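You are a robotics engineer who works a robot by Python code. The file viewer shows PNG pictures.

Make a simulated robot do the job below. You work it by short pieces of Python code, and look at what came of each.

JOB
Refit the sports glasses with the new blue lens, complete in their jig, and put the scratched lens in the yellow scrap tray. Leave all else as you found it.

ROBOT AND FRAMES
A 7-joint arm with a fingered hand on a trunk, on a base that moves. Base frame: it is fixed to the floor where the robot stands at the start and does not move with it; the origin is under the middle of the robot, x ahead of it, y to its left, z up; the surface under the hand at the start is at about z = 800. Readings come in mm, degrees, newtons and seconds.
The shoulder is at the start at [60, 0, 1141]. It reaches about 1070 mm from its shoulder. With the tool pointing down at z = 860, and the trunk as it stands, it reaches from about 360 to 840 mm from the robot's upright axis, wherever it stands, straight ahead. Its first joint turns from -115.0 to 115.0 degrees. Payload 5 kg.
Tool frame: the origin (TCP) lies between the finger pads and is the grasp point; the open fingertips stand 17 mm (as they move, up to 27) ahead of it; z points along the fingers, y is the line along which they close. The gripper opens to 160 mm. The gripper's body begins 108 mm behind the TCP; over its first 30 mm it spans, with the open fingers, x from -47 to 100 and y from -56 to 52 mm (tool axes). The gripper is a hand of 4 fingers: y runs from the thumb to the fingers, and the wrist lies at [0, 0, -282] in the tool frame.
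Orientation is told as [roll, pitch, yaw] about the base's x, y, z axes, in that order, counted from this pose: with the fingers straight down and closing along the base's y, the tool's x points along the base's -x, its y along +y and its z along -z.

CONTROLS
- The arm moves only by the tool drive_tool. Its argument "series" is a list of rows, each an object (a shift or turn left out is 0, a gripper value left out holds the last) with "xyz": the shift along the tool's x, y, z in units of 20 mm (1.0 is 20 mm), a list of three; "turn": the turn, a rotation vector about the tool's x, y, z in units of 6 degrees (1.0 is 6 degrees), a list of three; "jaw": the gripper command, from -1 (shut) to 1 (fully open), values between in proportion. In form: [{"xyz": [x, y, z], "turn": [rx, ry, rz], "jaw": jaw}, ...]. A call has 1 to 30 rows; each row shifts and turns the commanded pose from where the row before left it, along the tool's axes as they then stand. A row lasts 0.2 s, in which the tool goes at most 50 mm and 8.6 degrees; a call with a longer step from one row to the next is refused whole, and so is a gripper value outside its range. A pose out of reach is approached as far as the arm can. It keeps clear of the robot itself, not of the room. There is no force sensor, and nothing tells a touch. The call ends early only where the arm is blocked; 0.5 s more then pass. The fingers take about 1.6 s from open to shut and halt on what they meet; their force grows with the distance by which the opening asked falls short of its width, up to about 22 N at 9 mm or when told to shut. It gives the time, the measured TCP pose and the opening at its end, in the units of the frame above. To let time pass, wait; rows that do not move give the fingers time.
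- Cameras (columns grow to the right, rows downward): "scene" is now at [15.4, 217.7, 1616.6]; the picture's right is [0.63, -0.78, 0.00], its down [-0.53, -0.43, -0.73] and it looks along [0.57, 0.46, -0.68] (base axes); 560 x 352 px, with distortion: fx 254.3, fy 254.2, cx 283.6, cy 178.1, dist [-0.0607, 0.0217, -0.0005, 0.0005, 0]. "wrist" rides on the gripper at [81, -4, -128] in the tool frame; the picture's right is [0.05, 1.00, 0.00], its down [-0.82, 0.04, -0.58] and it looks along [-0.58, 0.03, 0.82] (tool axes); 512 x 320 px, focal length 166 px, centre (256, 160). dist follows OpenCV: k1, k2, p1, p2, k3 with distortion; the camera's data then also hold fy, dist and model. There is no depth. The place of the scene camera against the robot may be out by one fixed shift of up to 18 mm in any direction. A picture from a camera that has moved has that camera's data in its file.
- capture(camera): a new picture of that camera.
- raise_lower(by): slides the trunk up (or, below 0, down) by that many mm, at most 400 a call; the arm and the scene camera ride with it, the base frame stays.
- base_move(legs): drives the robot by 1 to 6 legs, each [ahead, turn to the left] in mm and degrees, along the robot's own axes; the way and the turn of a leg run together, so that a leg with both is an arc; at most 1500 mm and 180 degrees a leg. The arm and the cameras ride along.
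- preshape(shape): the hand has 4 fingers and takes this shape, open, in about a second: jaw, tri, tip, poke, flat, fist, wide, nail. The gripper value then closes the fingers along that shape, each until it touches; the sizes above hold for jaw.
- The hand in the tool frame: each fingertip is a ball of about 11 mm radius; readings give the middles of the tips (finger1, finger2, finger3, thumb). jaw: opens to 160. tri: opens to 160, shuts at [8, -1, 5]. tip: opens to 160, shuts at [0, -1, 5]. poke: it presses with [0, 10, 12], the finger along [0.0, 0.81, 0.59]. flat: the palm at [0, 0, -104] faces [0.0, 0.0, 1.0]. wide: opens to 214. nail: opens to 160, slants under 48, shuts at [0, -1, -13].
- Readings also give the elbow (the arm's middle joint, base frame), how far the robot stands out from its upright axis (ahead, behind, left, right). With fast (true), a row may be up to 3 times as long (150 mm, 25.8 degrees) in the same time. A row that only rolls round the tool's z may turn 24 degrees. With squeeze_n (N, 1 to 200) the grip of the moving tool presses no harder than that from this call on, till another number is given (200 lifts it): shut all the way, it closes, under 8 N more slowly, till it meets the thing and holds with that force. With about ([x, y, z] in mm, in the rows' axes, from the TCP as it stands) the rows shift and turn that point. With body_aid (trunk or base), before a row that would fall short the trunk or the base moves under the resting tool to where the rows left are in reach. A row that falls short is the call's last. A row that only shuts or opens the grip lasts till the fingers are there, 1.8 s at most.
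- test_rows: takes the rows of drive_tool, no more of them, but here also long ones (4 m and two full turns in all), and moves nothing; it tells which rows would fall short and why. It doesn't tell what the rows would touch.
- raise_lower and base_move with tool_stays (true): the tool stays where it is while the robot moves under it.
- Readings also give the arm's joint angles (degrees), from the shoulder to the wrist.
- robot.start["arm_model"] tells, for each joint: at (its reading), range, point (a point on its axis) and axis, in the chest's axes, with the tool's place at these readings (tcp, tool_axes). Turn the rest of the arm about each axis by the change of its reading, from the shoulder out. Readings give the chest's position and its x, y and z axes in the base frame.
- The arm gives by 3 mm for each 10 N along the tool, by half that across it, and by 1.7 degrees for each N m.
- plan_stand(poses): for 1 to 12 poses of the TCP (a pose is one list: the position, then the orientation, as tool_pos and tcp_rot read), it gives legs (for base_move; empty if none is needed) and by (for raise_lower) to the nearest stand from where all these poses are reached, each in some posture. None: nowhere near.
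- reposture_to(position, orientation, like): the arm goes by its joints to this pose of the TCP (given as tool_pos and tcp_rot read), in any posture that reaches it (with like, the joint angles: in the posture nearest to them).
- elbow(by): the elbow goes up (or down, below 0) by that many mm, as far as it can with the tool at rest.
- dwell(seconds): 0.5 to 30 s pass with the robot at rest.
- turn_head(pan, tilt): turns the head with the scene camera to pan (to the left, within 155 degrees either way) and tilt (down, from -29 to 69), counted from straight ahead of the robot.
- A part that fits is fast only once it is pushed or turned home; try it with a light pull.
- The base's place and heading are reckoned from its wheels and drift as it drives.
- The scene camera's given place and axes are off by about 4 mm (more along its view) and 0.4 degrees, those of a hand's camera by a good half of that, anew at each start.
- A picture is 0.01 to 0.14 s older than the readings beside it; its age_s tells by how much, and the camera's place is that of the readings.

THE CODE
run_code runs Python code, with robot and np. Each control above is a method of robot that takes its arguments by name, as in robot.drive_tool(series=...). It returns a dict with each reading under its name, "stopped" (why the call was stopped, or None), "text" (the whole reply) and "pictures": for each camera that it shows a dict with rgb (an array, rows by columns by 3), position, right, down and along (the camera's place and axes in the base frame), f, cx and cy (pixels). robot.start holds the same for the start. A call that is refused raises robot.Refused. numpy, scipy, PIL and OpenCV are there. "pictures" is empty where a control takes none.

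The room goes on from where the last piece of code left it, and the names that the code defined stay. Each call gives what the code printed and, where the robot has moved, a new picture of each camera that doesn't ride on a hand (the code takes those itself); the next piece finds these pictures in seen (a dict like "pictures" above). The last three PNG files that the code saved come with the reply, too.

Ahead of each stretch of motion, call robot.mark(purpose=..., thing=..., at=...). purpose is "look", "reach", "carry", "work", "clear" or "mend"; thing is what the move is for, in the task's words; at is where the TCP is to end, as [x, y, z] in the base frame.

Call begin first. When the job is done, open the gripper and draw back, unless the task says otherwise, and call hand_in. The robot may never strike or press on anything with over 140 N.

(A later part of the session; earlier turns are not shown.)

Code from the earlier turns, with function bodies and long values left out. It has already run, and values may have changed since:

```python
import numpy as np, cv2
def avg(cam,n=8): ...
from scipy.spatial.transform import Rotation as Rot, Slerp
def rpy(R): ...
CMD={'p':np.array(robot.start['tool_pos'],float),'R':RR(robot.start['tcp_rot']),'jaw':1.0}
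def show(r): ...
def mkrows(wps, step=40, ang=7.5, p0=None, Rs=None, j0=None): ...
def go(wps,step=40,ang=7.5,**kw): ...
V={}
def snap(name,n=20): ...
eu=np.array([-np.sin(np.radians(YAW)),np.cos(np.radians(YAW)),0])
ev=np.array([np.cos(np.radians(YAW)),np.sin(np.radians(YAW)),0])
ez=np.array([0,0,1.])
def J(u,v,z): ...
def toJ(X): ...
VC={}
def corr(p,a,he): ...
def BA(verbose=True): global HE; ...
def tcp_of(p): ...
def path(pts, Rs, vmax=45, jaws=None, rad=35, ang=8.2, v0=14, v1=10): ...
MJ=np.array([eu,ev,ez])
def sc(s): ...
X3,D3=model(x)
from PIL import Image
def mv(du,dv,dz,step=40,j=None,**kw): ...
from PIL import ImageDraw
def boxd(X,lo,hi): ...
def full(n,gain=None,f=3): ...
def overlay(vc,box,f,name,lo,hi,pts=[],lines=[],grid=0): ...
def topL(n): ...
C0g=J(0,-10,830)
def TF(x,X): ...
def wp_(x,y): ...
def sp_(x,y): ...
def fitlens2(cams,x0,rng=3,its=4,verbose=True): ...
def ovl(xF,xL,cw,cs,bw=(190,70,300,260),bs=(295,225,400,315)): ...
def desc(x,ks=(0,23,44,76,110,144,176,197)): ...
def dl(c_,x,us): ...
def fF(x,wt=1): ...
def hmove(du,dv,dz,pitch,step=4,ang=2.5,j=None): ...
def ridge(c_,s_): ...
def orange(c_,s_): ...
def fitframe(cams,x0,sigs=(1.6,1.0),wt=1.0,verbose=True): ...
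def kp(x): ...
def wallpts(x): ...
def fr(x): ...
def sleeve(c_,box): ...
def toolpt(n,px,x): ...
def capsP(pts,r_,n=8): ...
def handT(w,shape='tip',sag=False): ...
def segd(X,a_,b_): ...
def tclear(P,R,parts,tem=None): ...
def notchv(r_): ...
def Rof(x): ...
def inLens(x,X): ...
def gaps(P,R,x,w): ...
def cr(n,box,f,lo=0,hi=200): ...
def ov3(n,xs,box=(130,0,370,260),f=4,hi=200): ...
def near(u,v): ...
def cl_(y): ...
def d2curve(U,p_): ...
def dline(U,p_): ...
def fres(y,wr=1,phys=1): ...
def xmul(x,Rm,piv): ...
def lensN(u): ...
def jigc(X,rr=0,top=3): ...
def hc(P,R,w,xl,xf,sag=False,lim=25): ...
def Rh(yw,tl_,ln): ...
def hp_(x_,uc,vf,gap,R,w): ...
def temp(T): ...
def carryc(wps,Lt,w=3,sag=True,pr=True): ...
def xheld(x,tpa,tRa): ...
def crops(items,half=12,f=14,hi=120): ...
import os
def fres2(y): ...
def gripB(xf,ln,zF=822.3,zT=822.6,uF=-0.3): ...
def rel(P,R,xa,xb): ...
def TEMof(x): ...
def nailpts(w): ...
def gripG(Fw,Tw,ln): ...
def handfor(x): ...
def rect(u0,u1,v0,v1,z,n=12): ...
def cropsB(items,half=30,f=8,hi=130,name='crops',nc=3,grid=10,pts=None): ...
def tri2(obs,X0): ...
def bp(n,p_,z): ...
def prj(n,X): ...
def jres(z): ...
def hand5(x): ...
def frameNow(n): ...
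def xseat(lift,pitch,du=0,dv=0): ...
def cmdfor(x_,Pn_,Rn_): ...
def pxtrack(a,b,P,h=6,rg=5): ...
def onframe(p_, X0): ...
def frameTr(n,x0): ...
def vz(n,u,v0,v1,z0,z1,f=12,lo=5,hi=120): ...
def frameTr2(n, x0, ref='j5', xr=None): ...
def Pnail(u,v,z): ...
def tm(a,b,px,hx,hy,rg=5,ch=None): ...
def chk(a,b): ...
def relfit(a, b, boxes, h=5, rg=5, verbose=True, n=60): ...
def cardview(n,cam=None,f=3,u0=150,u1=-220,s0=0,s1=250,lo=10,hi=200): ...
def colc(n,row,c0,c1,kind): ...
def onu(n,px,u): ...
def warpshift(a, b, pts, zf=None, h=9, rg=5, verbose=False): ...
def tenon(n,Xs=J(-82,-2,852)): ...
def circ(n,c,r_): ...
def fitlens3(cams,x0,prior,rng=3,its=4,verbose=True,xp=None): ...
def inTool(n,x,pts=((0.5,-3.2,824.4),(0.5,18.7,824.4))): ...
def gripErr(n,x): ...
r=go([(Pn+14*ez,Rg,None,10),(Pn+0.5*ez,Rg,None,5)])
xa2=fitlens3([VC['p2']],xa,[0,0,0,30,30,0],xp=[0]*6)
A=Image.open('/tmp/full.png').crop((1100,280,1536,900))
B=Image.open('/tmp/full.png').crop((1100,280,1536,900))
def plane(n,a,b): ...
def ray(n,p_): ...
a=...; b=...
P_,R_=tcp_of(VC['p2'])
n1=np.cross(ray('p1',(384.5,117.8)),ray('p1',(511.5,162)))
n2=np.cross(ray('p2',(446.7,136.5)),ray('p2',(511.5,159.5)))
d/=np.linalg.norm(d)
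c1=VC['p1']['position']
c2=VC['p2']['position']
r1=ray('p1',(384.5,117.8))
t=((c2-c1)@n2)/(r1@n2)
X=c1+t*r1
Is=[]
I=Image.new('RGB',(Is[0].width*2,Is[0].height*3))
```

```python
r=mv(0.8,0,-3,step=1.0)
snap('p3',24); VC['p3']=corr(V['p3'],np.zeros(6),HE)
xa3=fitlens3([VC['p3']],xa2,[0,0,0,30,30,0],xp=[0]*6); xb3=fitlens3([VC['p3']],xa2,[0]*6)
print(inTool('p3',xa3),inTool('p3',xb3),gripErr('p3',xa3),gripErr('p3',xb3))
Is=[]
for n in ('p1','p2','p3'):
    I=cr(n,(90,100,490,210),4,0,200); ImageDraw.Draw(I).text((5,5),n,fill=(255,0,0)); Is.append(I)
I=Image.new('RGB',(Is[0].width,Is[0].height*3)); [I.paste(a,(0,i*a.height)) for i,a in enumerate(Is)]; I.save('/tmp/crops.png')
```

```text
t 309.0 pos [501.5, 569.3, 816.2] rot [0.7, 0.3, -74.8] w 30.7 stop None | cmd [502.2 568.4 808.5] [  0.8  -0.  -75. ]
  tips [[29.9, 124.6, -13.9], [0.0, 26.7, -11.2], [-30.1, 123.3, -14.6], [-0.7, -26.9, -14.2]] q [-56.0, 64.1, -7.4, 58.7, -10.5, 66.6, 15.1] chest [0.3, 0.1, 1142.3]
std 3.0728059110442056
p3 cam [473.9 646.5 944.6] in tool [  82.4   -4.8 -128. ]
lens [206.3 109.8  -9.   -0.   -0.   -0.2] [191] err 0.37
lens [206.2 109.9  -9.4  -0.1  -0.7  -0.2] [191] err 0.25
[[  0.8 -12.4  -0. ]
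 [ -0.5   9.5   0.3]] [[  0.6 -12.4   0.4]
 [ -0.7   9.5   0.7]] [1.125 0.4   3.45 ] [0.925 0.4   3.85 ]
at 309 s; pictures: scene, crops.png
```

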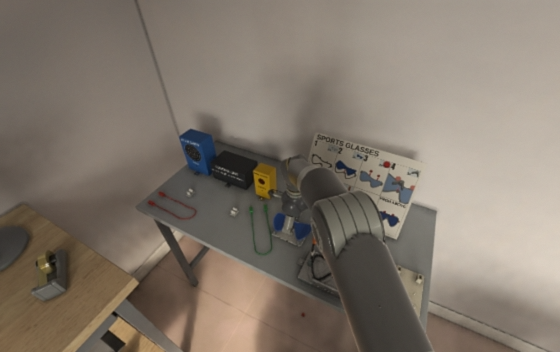

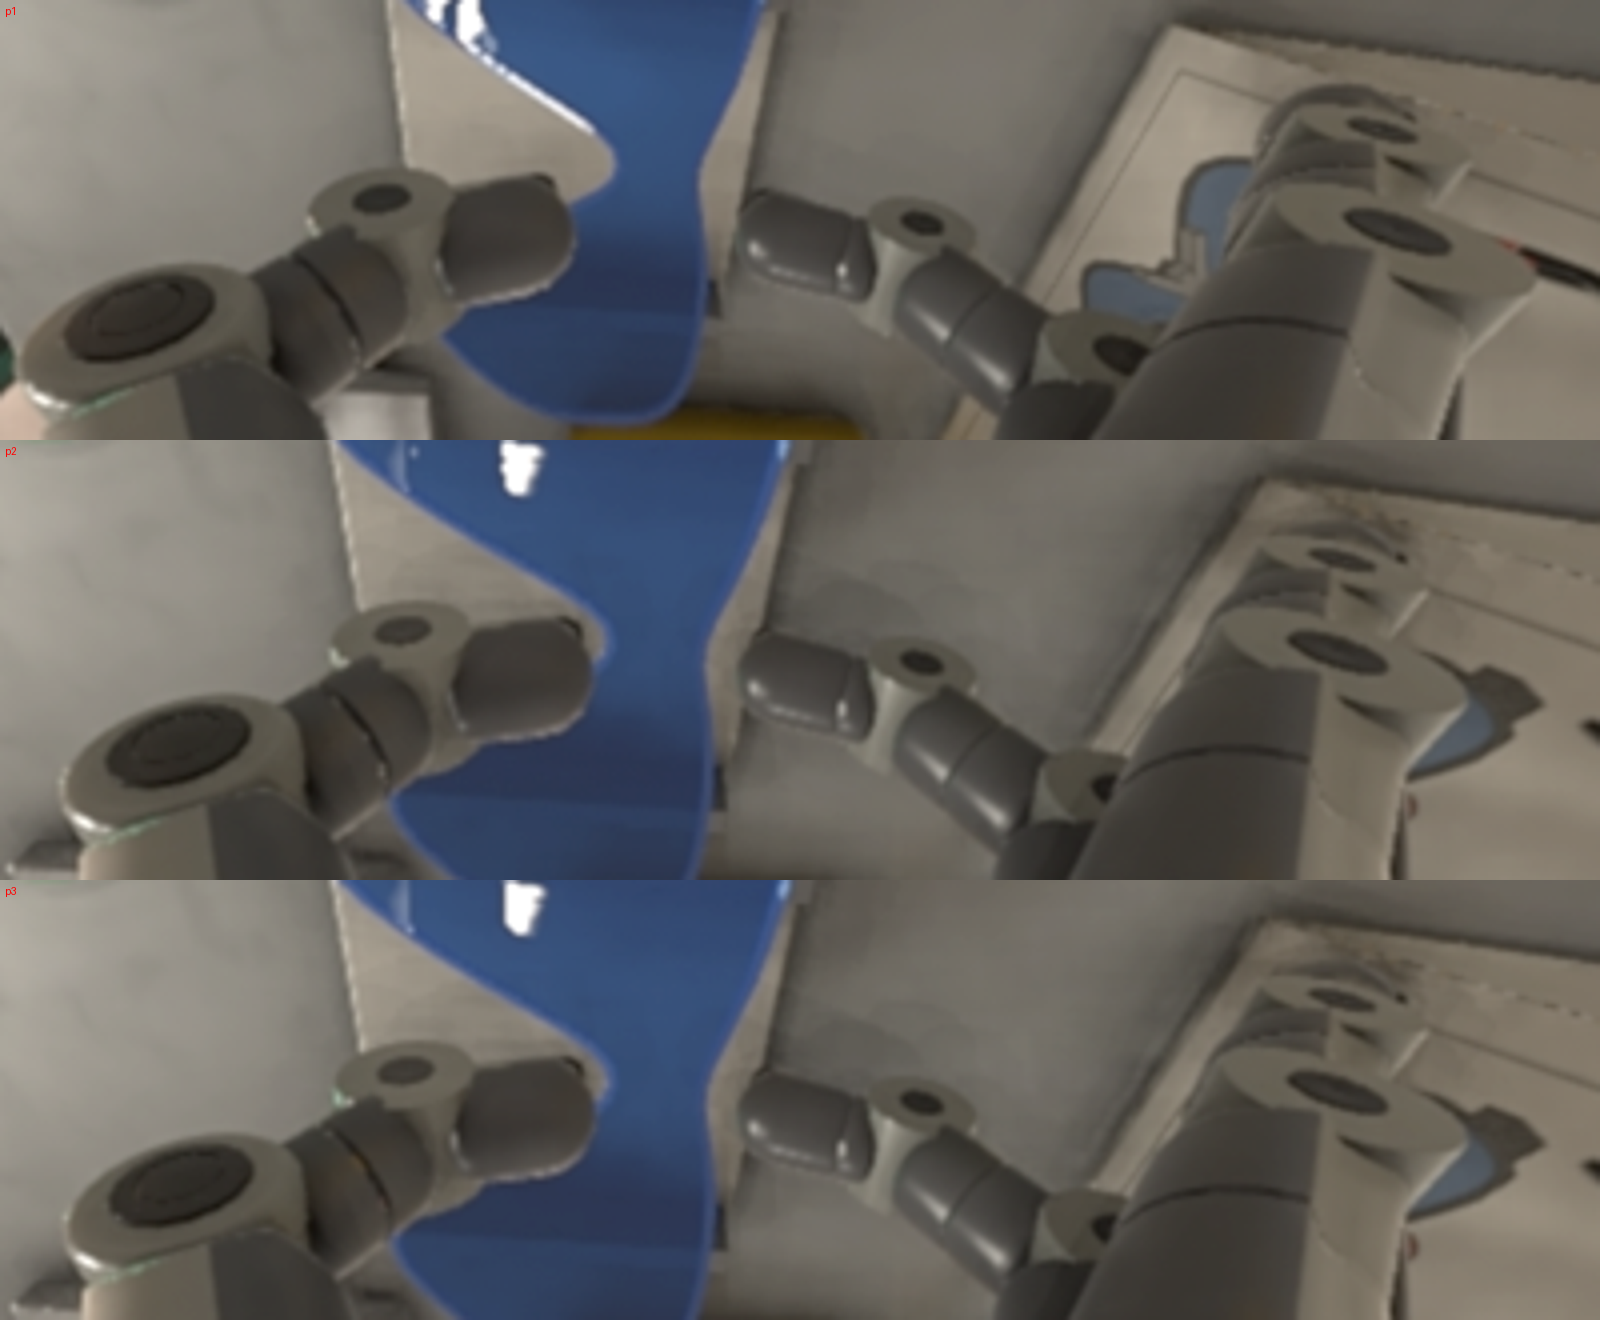

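```python
for n in ('h11','h10','m1','m2','w1','w2','h8','h9'):
    if n not in VC: VC[n]=corr(V[n],np.zeros(6),HE)
def boxl(u0,u1,v0,v1,z): 
    t=np.linspace(0,1,25); return [np.array([J(u0+(u1-u0)*s,v0,z) for s in t]+[J(u0+(u1-u0)*s,v1,z) for s in t]+[J(u0,v0+(v1-v0)*s,z) for s in t]+[J(u1,v0+(v1-v0)*s,z) for s in t])]
Is=[overlay(VC['h11'],(266,162,346,222),10,'t1',0,230,[],[],grid=5),overlay(VC['m2'],(268,0,358,72),10,'t1',0,200,[],[],grid=5)]
I=Image.new('RGB',(1700,720)); I.paste(Is[0],(0,0)); I.paste(Is[1],(800,0)); I.save('/tmp/crops.png')
Is=[overlay(VC['p1'],(170,60,210,110),16,'t1',0,220,[],[],grid=5),overlay(VC['p3'],(152,58,192,108),16,'t1',0,220,[],[],grid=5),overlay(VC['p3'],(268,70,300,120),16,'t1',0,200,[],[],grid=5)]
I=Image.new('RGB',(1792,800)); I.paste(Is[0],(0,0)); I.paste(Is[1],(640,0)); I.paste(Is[2],(1280,0)); I.save('/tmp/crops2.png')
overlay(sc(V['sm17']),(266,205,316,250),20,'t1',0,200,[],[],grid=5)
```

```text
at 309 s; pictures: crops.png, crops2.png, t1.png
```

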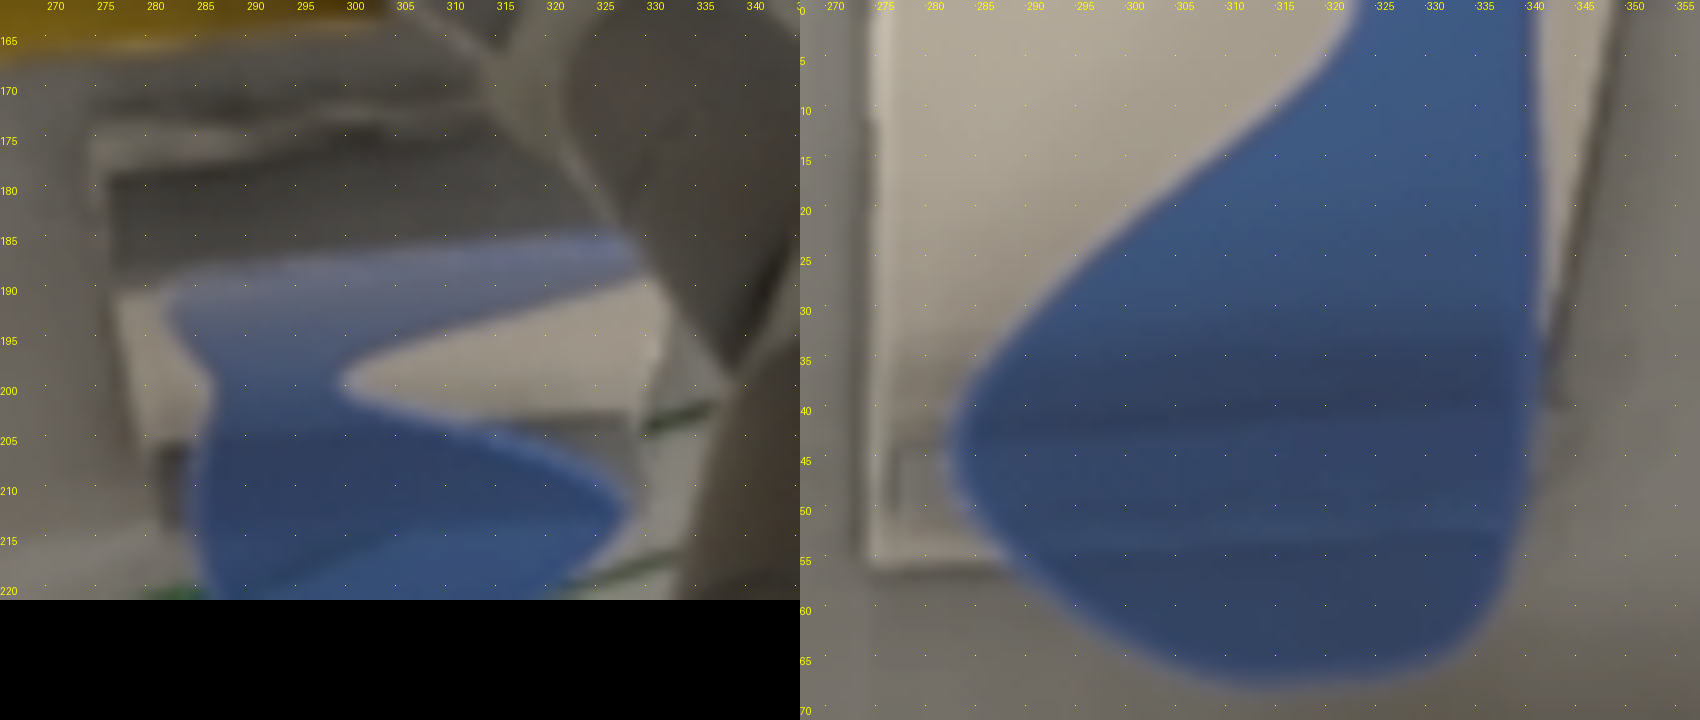

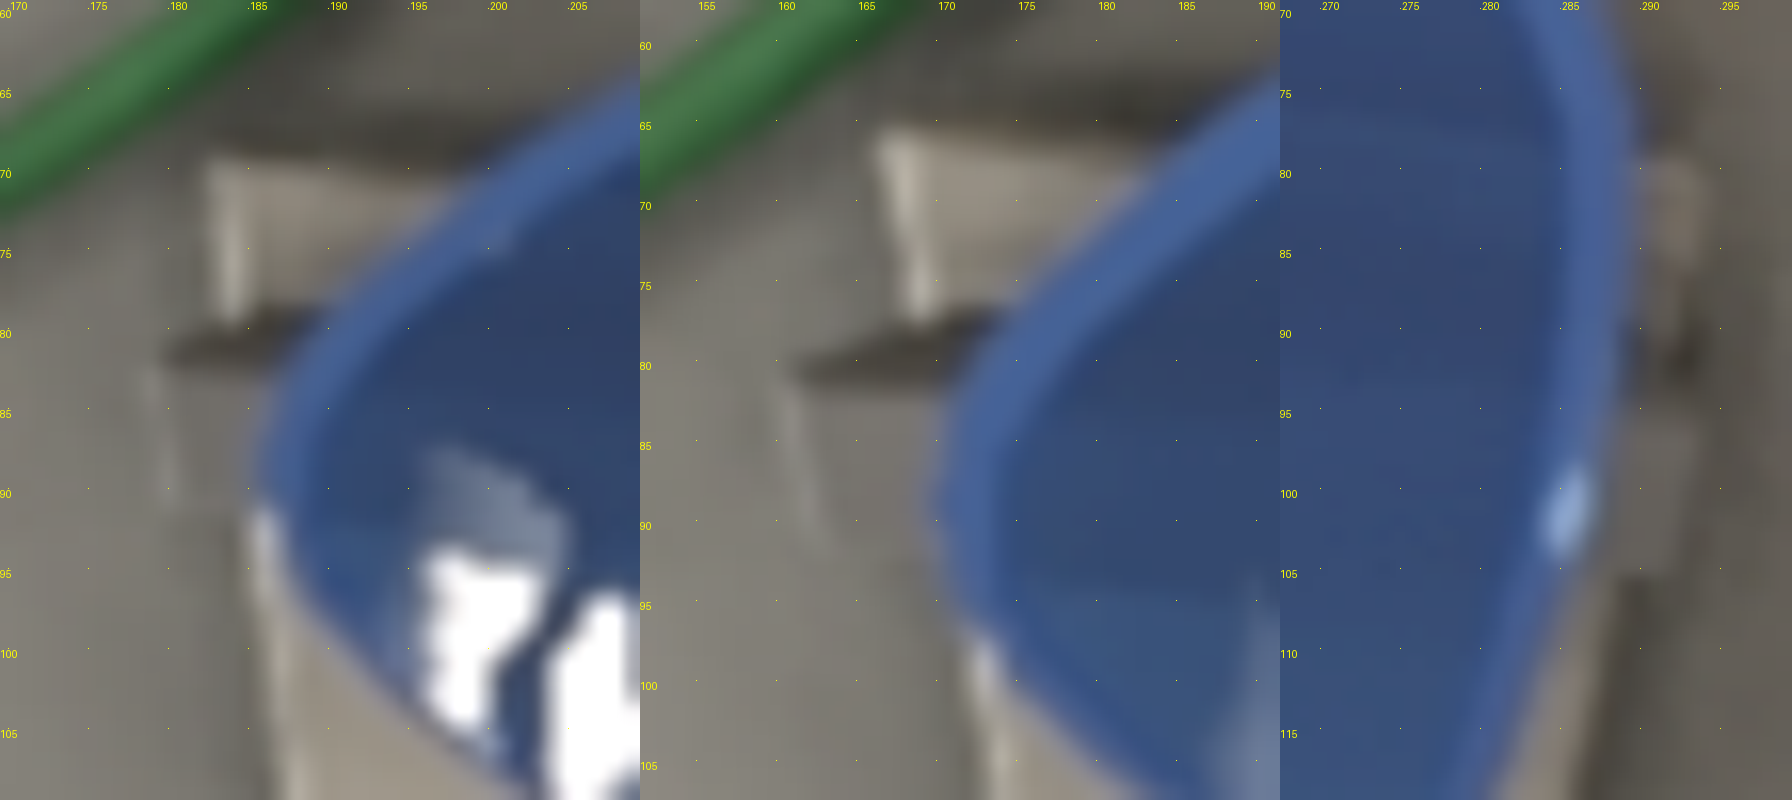

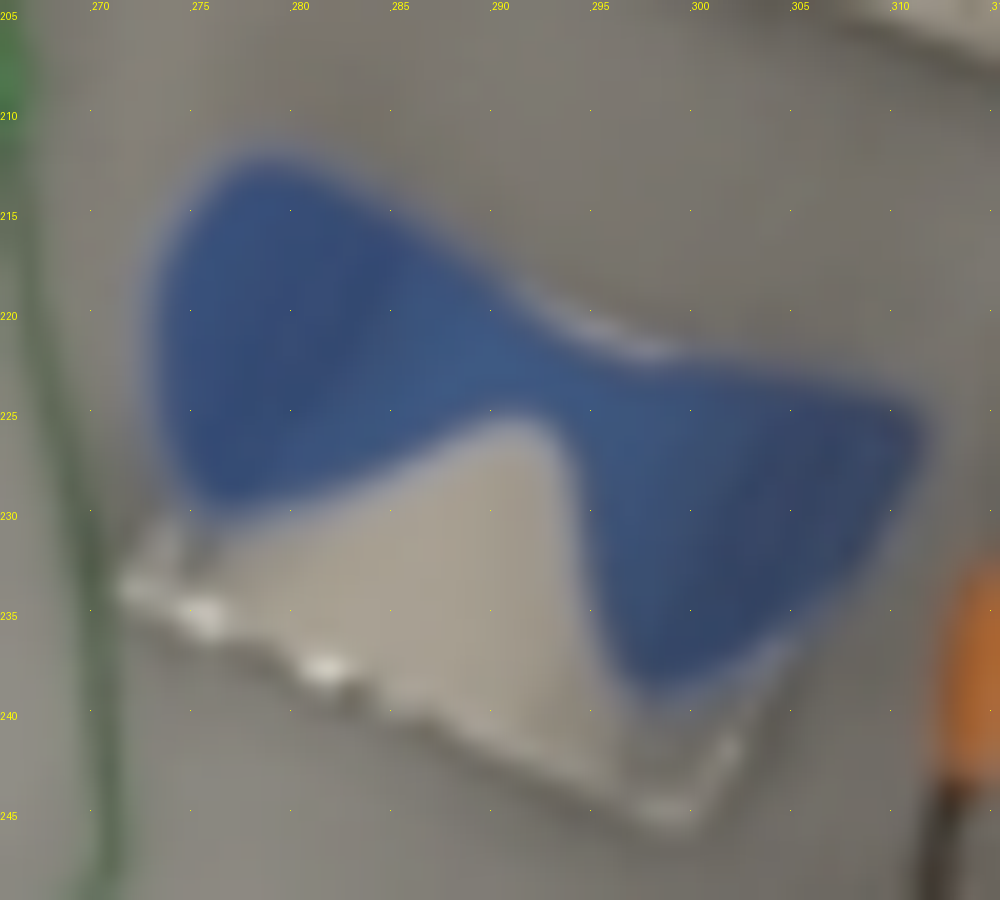

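```python
robot.mark(purpose="mend",thing="new blue lens (thumb stood on its edge)",at=[float(a) for a in J(205,119.5,811.5)])
p=CMD['p'].copy(); R_=CMD['R']; p0=p-p[2]*ez
r=go([(p0+818.5*ez,R_,None,5),(p0+819*ez-0.5*ev,R_,37/80-1),(p0+819*ez-1*ev,R_,44/80-1),(p0+817*ez-1*ev,R_,None,2),(p0+811.5*ez-1*ev,R_,None,1.9)])
snap('p4',24); VC['p4']=corr(V['p4'],np.zeros(6),HE)
xa4=fitlens3([VC['p4']],xa2,[0,0,0,30,30,0],xp=[0]*6); xb4=fitlens3([VC['p4']],xa2,[0]*6)
print(inTool('p4',xa4),inTool('p4',xb4),gripErr('p4',xa4),gripErr('p4',xb4))
Is=[]
for n in ('p3','p4'):
    I=cr(n,(90,60,490,210),4,0,200); ImageDraw.Draw(I).text((5,5),n,fill=(255,0,0)); Is.append(I)
I=Image.new('RGB',(Is[0].width,Is[0].height*2)); [I.paste(a,(0,i*a.height)) for i,a in enumerate(Is)]; I.save('/tmp/crops.png')
```

```text
t 311.7 pos [501.5, 567.9, 813.6] rot [1.1, 0.2, -74.7] w 42.3 stop None | cmd [501.2 568.2 811.5] [  0.8  -0.  -75. ]
  tips [[29.9, 124.6, -13.9], [0.5, 32.7, -10.5], [-30.5, 122.5, -11.5], [0.1, -34.4, -13.1]] q [-56.1, 63.9, -7.5, 59.6, -10.4, 65.5, 15.6] chest [-0.0, -0.3, 1142.0]
std 2.7209725620371206
p4 cam [474.3 644.  940.8] in tool [  81.    -3.7 -127. ]
lens [204.  110.4  -9.1   0.   -0.1  -0. ] [209] err 0.36
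lens [203.9 110.5  -9.6   0.3  -0.8  -0. ] [210] err 0.26
[[  1.4 -12.4  -3.5]
 [  0.1   9.5  -3.1]] [[  1.2 -12.4  -3. ]
 [ -0.1   9.5  -2.4]] [ 1.725  0.4   -0.   ] [1.525 0.4   0.6  ]
at 312 s; pictures: scene, crops.png
```

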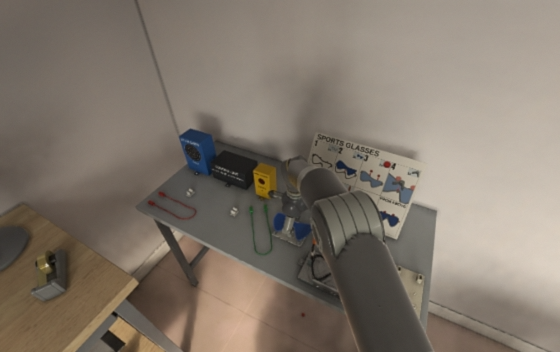

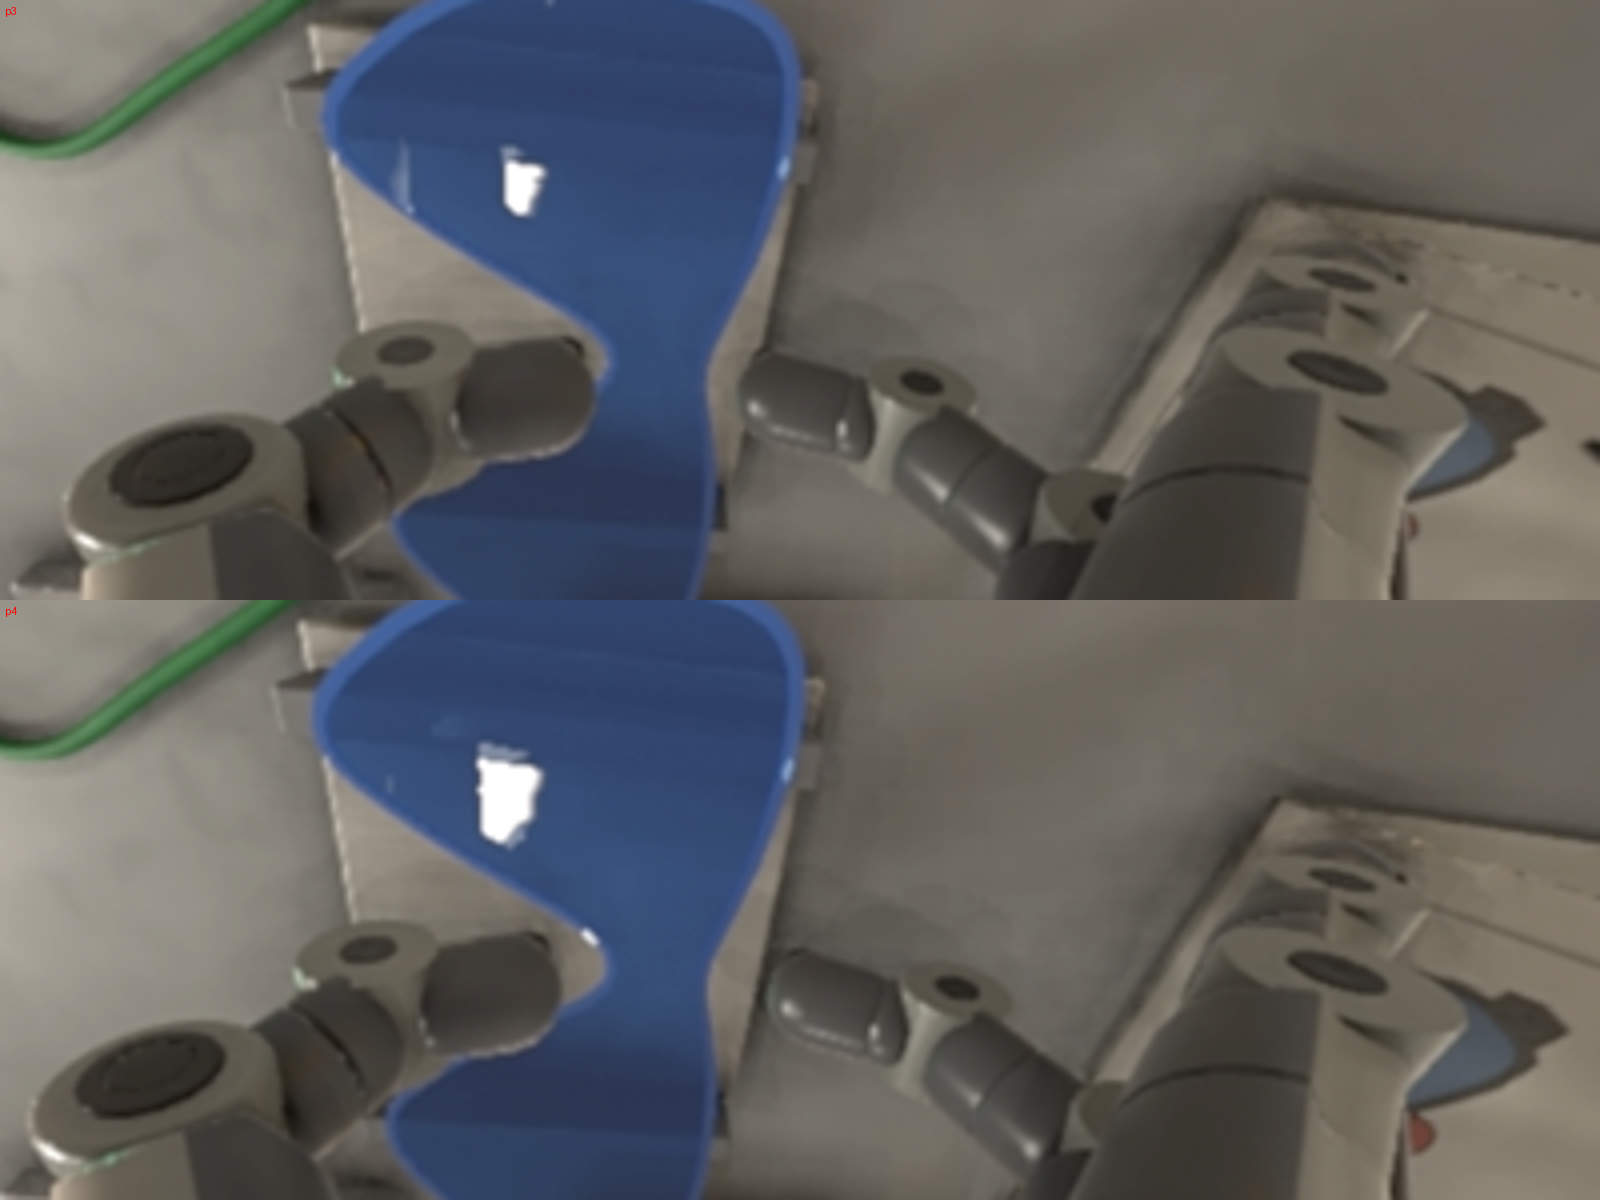

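```python
robot.mark(purpose="reach",thing="new blue lens",at=[float(a) for a in CMD['p']+1.5*eu])
p=CMD['p']+1.5*eu+0.3*ev-0.4*ez; R_=CMD['R']
r=go([(p,R_,38/80-1),(p,R_,32/80-1),(p,R_,26/80-1),(p,R_,-1)],squeeze_n=12)
snap('p5',24); VC['p5']=corr(V['p5'],np.zeros(6),HE)
xb5=fitlens3([VC['p5']],xb4,[0]*6)
print(inTool('p5',xb5),gripErr('p5',xb5))
Is=[]
for n in ('p4','p5'):
    I=cr(n,(90,60,490,210),4,0,200); ImageDraw.Draw(I).text((5,5),n,fill=(255,0,0)); Is.append(I)
I=Image.new('RGB',(Is[0].width,Is[0].height*2)); [I.paste(a,(0,i*a.height)) for i,a in enumerate(Is)]; I.save('/tmp/crops.png')
```

```text
t 314.0 pos [501.7, 571.2, 814.0] rot [1.0, 0.3, -74.8] w 17.9 stop None | cmd [501.2 569.7 811.1] [  0.8  -0.  -75. ]
  tips [[29.6, 107.9, -1.2], [-0.4, 17.8, -14.1], [-30.6, 109.2, -3.7], [0.2, -22.6, -15.4]] q [-56.1, 64.2, -7.4, 58.9, -10.5, 66.1, 15.4] chest [-0.0, -0.4, 1142.0]
std 3.257827299639224
p5 cam [475.6 647.1 942.5] in tool [  80.8   -3.1 -128.2]
lens [204.8 111.3  -8.6   0.5  -0.3   2.4] [188] err 0.25
[[ -0.1 -13.3  -2.2]
 [ -0.5   8.5  -1.6]] [ 0.675 -0.55   1.4  ]
at 314 s; pictures: scene, crops.png
```

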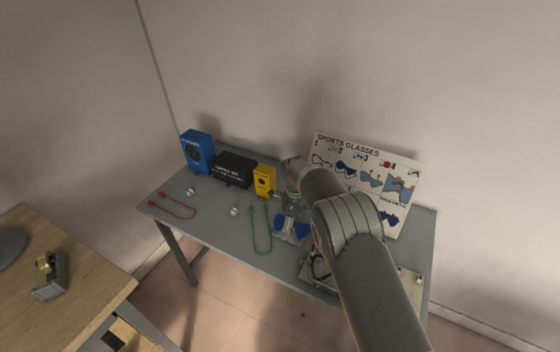

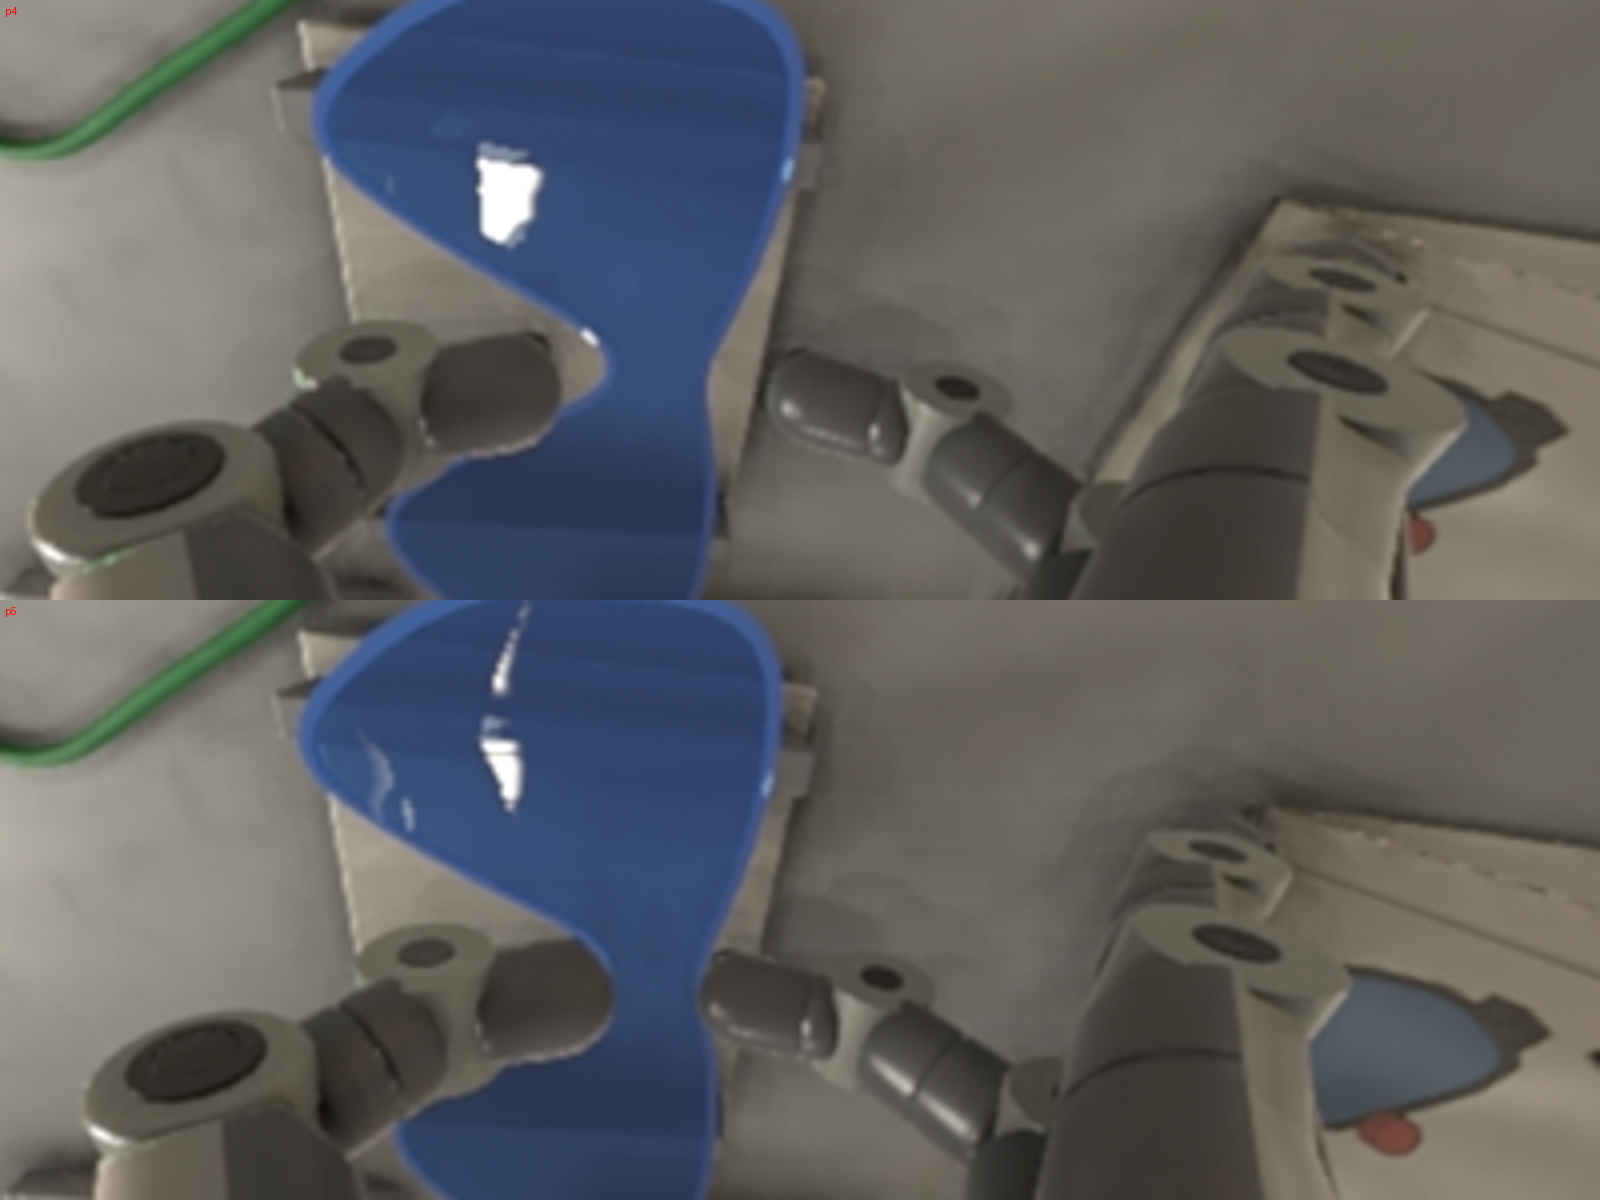

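```python
P_,R_=tcp_of(VC['p5'])
a=overlay(VC['p5'],(205,132,305,180),17,'t1',0,150,[P_+R_@t for t in V['p5']['tips'][[1,3]]],[TF(xb5,X3)],grid=4)
b=overlay(VC['p4'],(205,132,305,180),17,'t1',0,150,[tcp_of(VC['p4'])[0]+tcp_of(VC['p4'])[1]@t for t in V['p4']['tips'][[1,3]]],[TF(xb4,X3)],grid=4); os.remove('/tmp/t1.png')
I=Image.new('RGB',(a.width,a.height*2)); I.paste(a,(0,0)); I.paste(b,(0,a.height)); I.save('/tmp/crops.png')
for nm,px,hx,hy in (('plate corner',(166,66),4,4),('rail',(161,81),3,3),('cord',(100,97),8,5),('rail far',(291,95),4,6),('card',(411,110),5,3)): print(nm,tm('p4','p5',px,hx,hy))
```

```text
plate corner (array([0. , 2.5]), 0.984)
rail (array([0.125, 2.125]), 0.992)
cord (array([0.875, 1.625]), 0.993)
rail far (array([-5.  ,  2.25]), 0.937)
card (array([-2.75 ,  1.375]), 0.929)
at 314 s; pictures: crops.png
```

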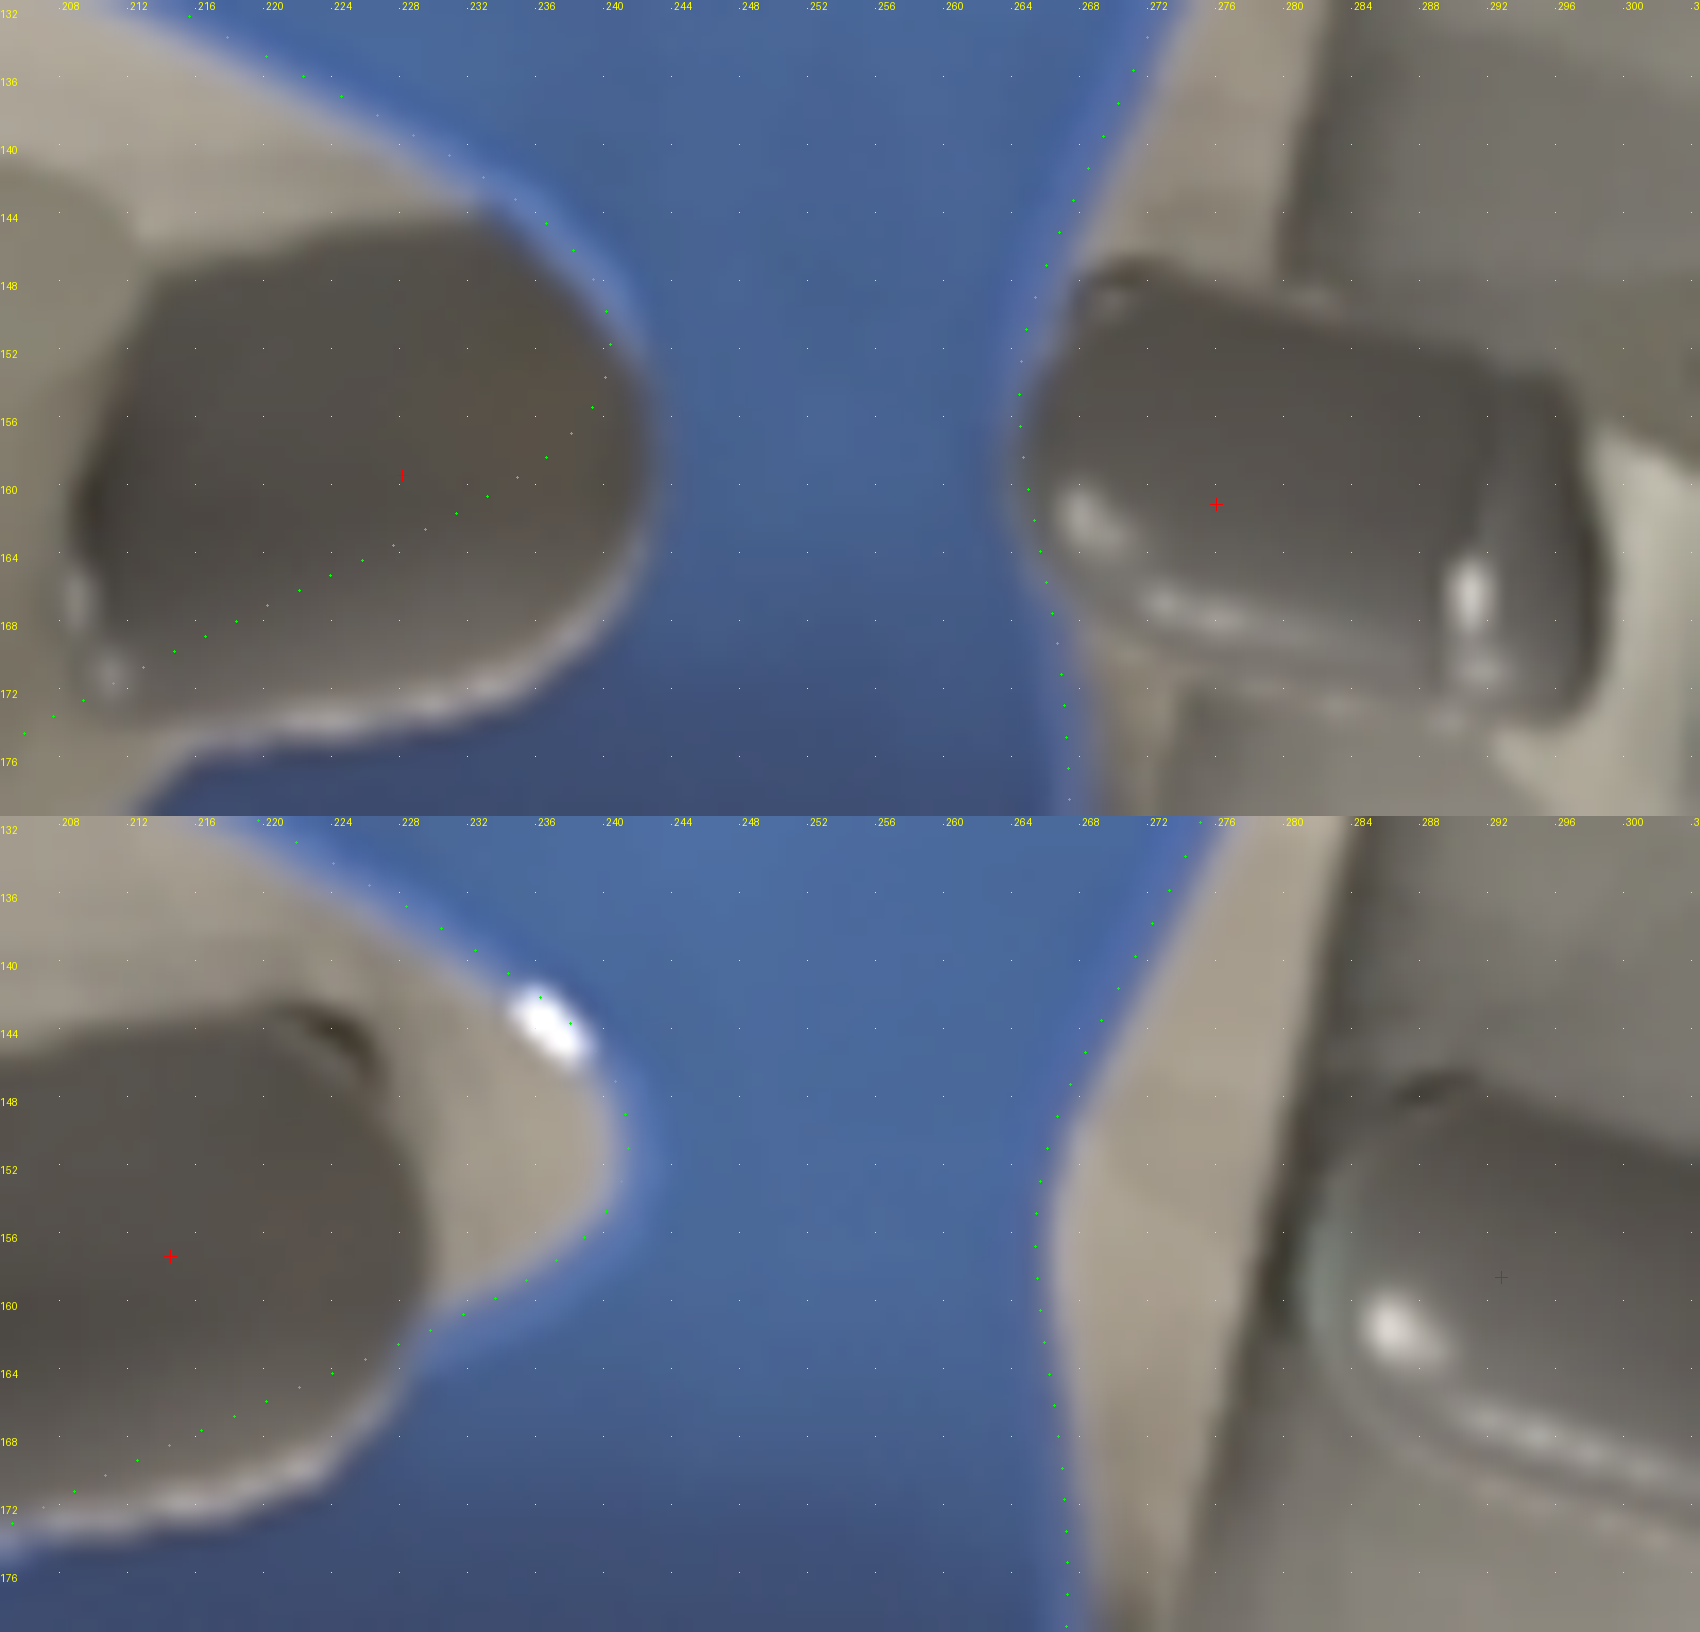

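```python
robot.mark(purpose="carry",thing="new blue lens into the frame",at=[float(a) for a in J(0.5,9,838)])
p=CMD['p'].copy(); R_=CMD['R']
r=go([(p+6*ez,R_,None,3),(p+18*ez,R_,None,6)])
snap('p6',24); VC['p6']=corr(V['p6'],np.zeros(6),HE)
def lensRel(n,x):
    P_,R_=tcp_of(VC[n]); Rl=Rot.from_rotvec(MJ.T@np.radians(x[3:])).as_matrix(); return R_.T@Rl, (TF(x,C0g)[0]-P_)@R_
def lensFrom(rel_,P_,R_):
    Rl=R_@rel_[0]; return np.r_[MJ@(P_+R_@rel_[1]-C0g),np.degrees(MJ@Rot.from_matrix(Rl).as_rotvec())]
rel5=lensRel('p5',xb5)
xb6=fitlens3([VC['p6']],lensFrom(rel5,*tcp_of(VC['p6'])),[0]*6,rng=5); print('if rigid',lensFrom(rel5,*tcp_of(VC['p6'])).round(1))
print(inTool('p6',xb6))
overlay(VC['p6'],(150,20,362,240),5,'t1',0,200,[],[TF(xb6,X3)])
```

```text
t 315.1 pos [502.3, 571.5, 830.6] rot [1.0, 0.3, -74.7] w 16.5 stop None | cmd [501.2 569.7 829.1] [  0.8  -0.  -75. ]
  tips [[30.0, 109.0, -1.8], [0.0, 17.2, -12.2], [-30.1, 101.0, 1.3], [-0.2, -22.2, -13.7]] q [-56.1, 62.7, -7.6, 58.9, -11.1, 67.8, 14.9] chest [-0.0, -0.3, 1142.0]
std 3.6364182095871427
p6 cam [474.9 647.2 959.1] in tool [  80.9   -4.2 -128.2]
lens [205.4 110.9   6.8   1.1  -0.4   2.6] [187] err 0.25
if rigid [205.3 110.8   7.8   0.4  -0.1   2.4]
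[[ -0.1 -13.3  -1.1]
 [ -0.4   8.6  -0.3]]
at 315 s; pictures: scene, t1.png
```

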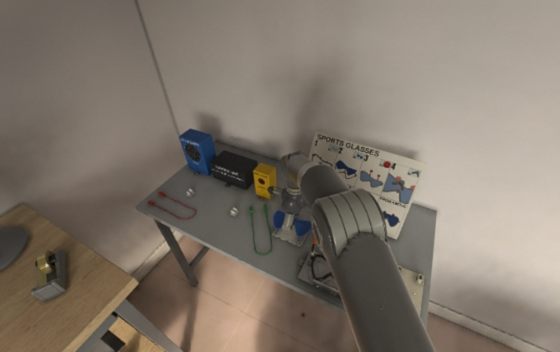

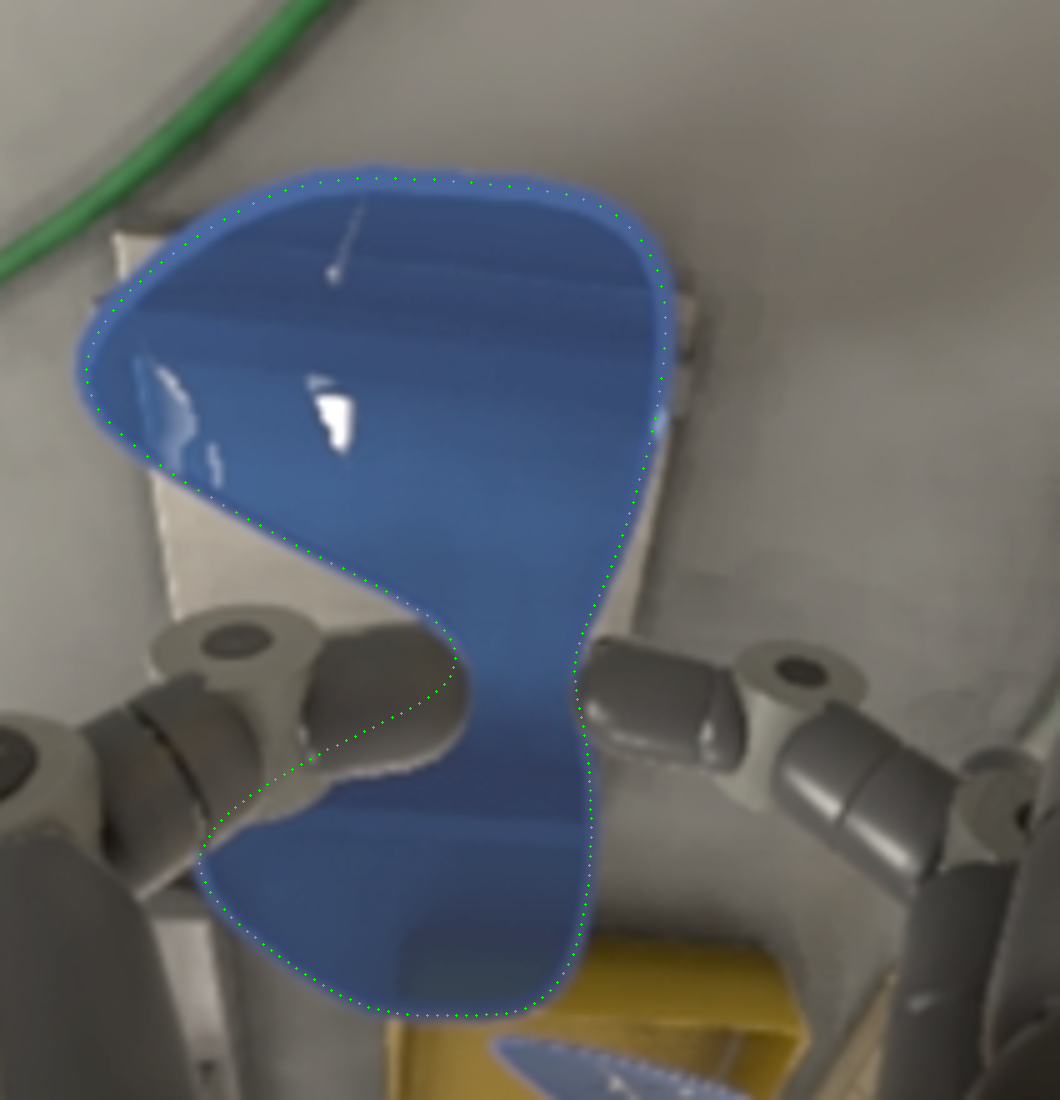

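```python
rel6=lensRel('p6',xb6)
def lensTarget(pitch,du=0,dv=0,dz=0):
    A=J(0.5,-53.6,832.3); Rl=Rot.from_rotvec(-eu*np.radians(pitch)).as_matrix(); C=Rl@(C0g-A)+A+du*eu+dv*ev+dz*ez
    return np.r_[MJ@(C-C0g),np.degrees(MJ@Rot.from_matrix(Rl).as_rotvec())]
def handFor(x,rel_):
    Rl=Rot.from_rotvec(MJ.T@np.radians(x[3:])).as_matrix(); R_=Rl@rel_[0].T; return TF(x,C0g)[0]-R_@rel_[1],R_
xT=lensTarget(12,0,0.8,1); PT_,RT_=handFor(xT,rel6); print('xT',xT.round(1),'tcp',toJ(PT_).round(1),rpy(RT_).round(1))
HN=handT(16,'nail',True)
TEMB=[((78,-8.5,838),(86,4.5,986)),((-86,-8.5,838),(-77.5,4.5,986))]
def lclear(P_,R_,rel_):
    X=toJ(TF(lensFrom(rel_,P_,R_),X3)); return round(float(min(boxd(X,*b_).min() for b_ in TEMB)-1.4),1)
def hjig(P_,R_,parts):
    o={}
    for k_,H in parts.items():
        X=P_+H[:,:3]@R_.T; c=jigc(X,H[:,3],1); o[k_]=list(c.items())[0]
        tr=float((boxd(toJ(X),(-95,93,797),(95,205,827))-H[:,3]).min())
        if tr<o[k_][1]: o[k_]=('tray',round(tr,1))
    return {k:v for k,v in o.items() if v[1]<25}
print(tclear(PT_,RT_,HN),hjig(PT_,RT_,HN),lclear(PT_,RT_,rel6))
Pa=PT_-28*ev+24*ez
w=path([J(200,112,905),J(135,85,1016),Pa*[1,1,0]+1016*ez,Pa],[(0.65,RT_)],vmax=36,rad=45,v0=8,v1=6)
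print(len(w))
for P_,R_,j_,_ in w: print(toJ(P_).round(0),lclear(P_,R_,rel6),min(tclear(P_,R_,HN).items(),key=lambda a:a[1]),hjig(P_,R_,HN))
rows,_,_,_=mkrows(w,40,8.5); print(robot.test_rows(series=rows)['text'][:200])
```

```text
xT [  0.    0.3  10.1 -12.   -0.    0. ] tcp [  0.8  11.3 838.2] [ 14.1   0.5 -77.2]
{'cam': 2.4, 'rod': 13.0, 'body': 25.8, 'thumb': 63.0, 'f2': 65.8, 'f1': 37.9, 'f3': 38.1} {'thumb': ('nw', 12.7), 'f2': ('fw', 17.1), 'f1': ('tray', 19.3), 'f3': ('tray', 18.8)} 1.5
18
[206. 119. 837.] 83.4 ('body', 105.8) {}
[204. 117. 851.] 81.6 ('body', 103.3) {}
[202. 115. 873.] 78.3 ('body', 99.5) {}
[194. 110. 908.] 68.7 ('body', 93.0) {}
[179. 103. 940.] 53.4 ('thumb', 80.2) {}
[162.  96. 971.] 36.3 ('thumb', 67.4) {}
[141.  86. 998.] 23.2 ('thumb', 55.8) {}
[ 114.   69. 1014.] 25.1 ('thumb', 37.3) {}
[  86.   48. 1016.] 28.8 ('thumb', 23.1) {}
[  57.   26. 1016.] 24.0 ('thumb', 30.6) {}
[  28.    4. 1015.] 40.8 ('thumb', 51.3) {}
[  5. -13. 997.] 29.3 ('f2', 64.7) {}
[  1. -17. 961.] 7.4 ('f1', 60.7) {}
[  1. -17. 925.] 7.4 ('f1', 45.6) {}
[  1. -17. 894.] 7.4 ('f1', 36.0) {}
[  1. -17. 875.] 7.4 ('body', 31.3) {}
[  1. -17. 864.] 7.4 ('cam', 30.4) {}
[  1. -17. 862.] 7.4 ('cam', 30.4) {'thumb': ('nw', 24.6)}
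every row is in reach
fingertips at the last pose, as now bent (base frame): [[507.0, 394.0, 893.0], [424.0, 344.0, 879.0], [513.0, 334.0, 886.0], [386.0, 335.0, 871.0]]
at 315 s; pictures: scene
```

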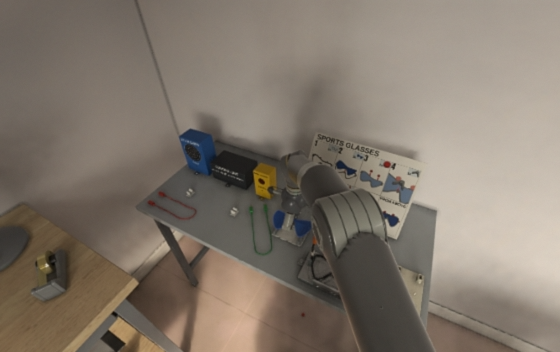

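```python
r=robot.dwell(seconds=1.5); show(r)
snap('p7',24); VC['p7']=corr(V['p7'],np.zeros(6),HE)
xb7=fitlens3([VC['p7']],lensFrom(rel6,*tcp_of(VC['p7'])),[0]*6); print('if rigid',lensFrom(rel6,*tcp_of(VC['p7'])).round(1)); print(inTool('p7',xb7))
for nm,px,hx,hy in (('lobe tip',(168,93),6,8),('end corner',(274,64),7,7),('far lobe',(192,191),4,6),('far end',(258,218),6,6)): print(nm,tm('p6','p7',px,hx,hy),tm('p5','p6',px,hx,hy))
```

```text
t 316.6 pos [501.9, 571.3, 831.0] rot [1.0, 0.2, -74.7] w 16.5 stop None | cmd [501.2 569.7 829.1] [  0.8  -0.  -75. ]
  tips [[30.0, 109.0, -1.8], [0.0, 17.2, -12.2], [-30.1, 101.0, 1.3], [-0.2, -22.2, -13.7]] q [-56.1, 62.7, -7.6, 59.0, -11.1, 67.8, 14.9] chest [0.1, -0.3, 1142.0]
std 2.855865862048657
p7 cam [474.5 647.1 959.5] in tool [  80.8   -4.2 -128.3]
lens [205.3 110.4   7.2   1.2  -0.5   2.6] [188] err 0.23
if rigid [205.3 110.5   7.3   1.1  -0.4   2.6]
[[ -0.1 -13.3  -1.1]
 [ -0.4   8.6  -0.3]]
lobe tip (array([0., 0.]), 0.999) (array([0.375, 0.   ]), 0.97)
end corner (array([0., 0.]), 0.999) (array([-0.375, -0.375]), 0.995)
far lobe (array([0., 0.]), 0.993) (array([ 0.875, -0.125]), 0.876)
far end (array([ 0.75, -0.5 ]), 0.984) (array([ 2.125, -2.   ]), 0.839)
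at 317 s; pictures: scene
```

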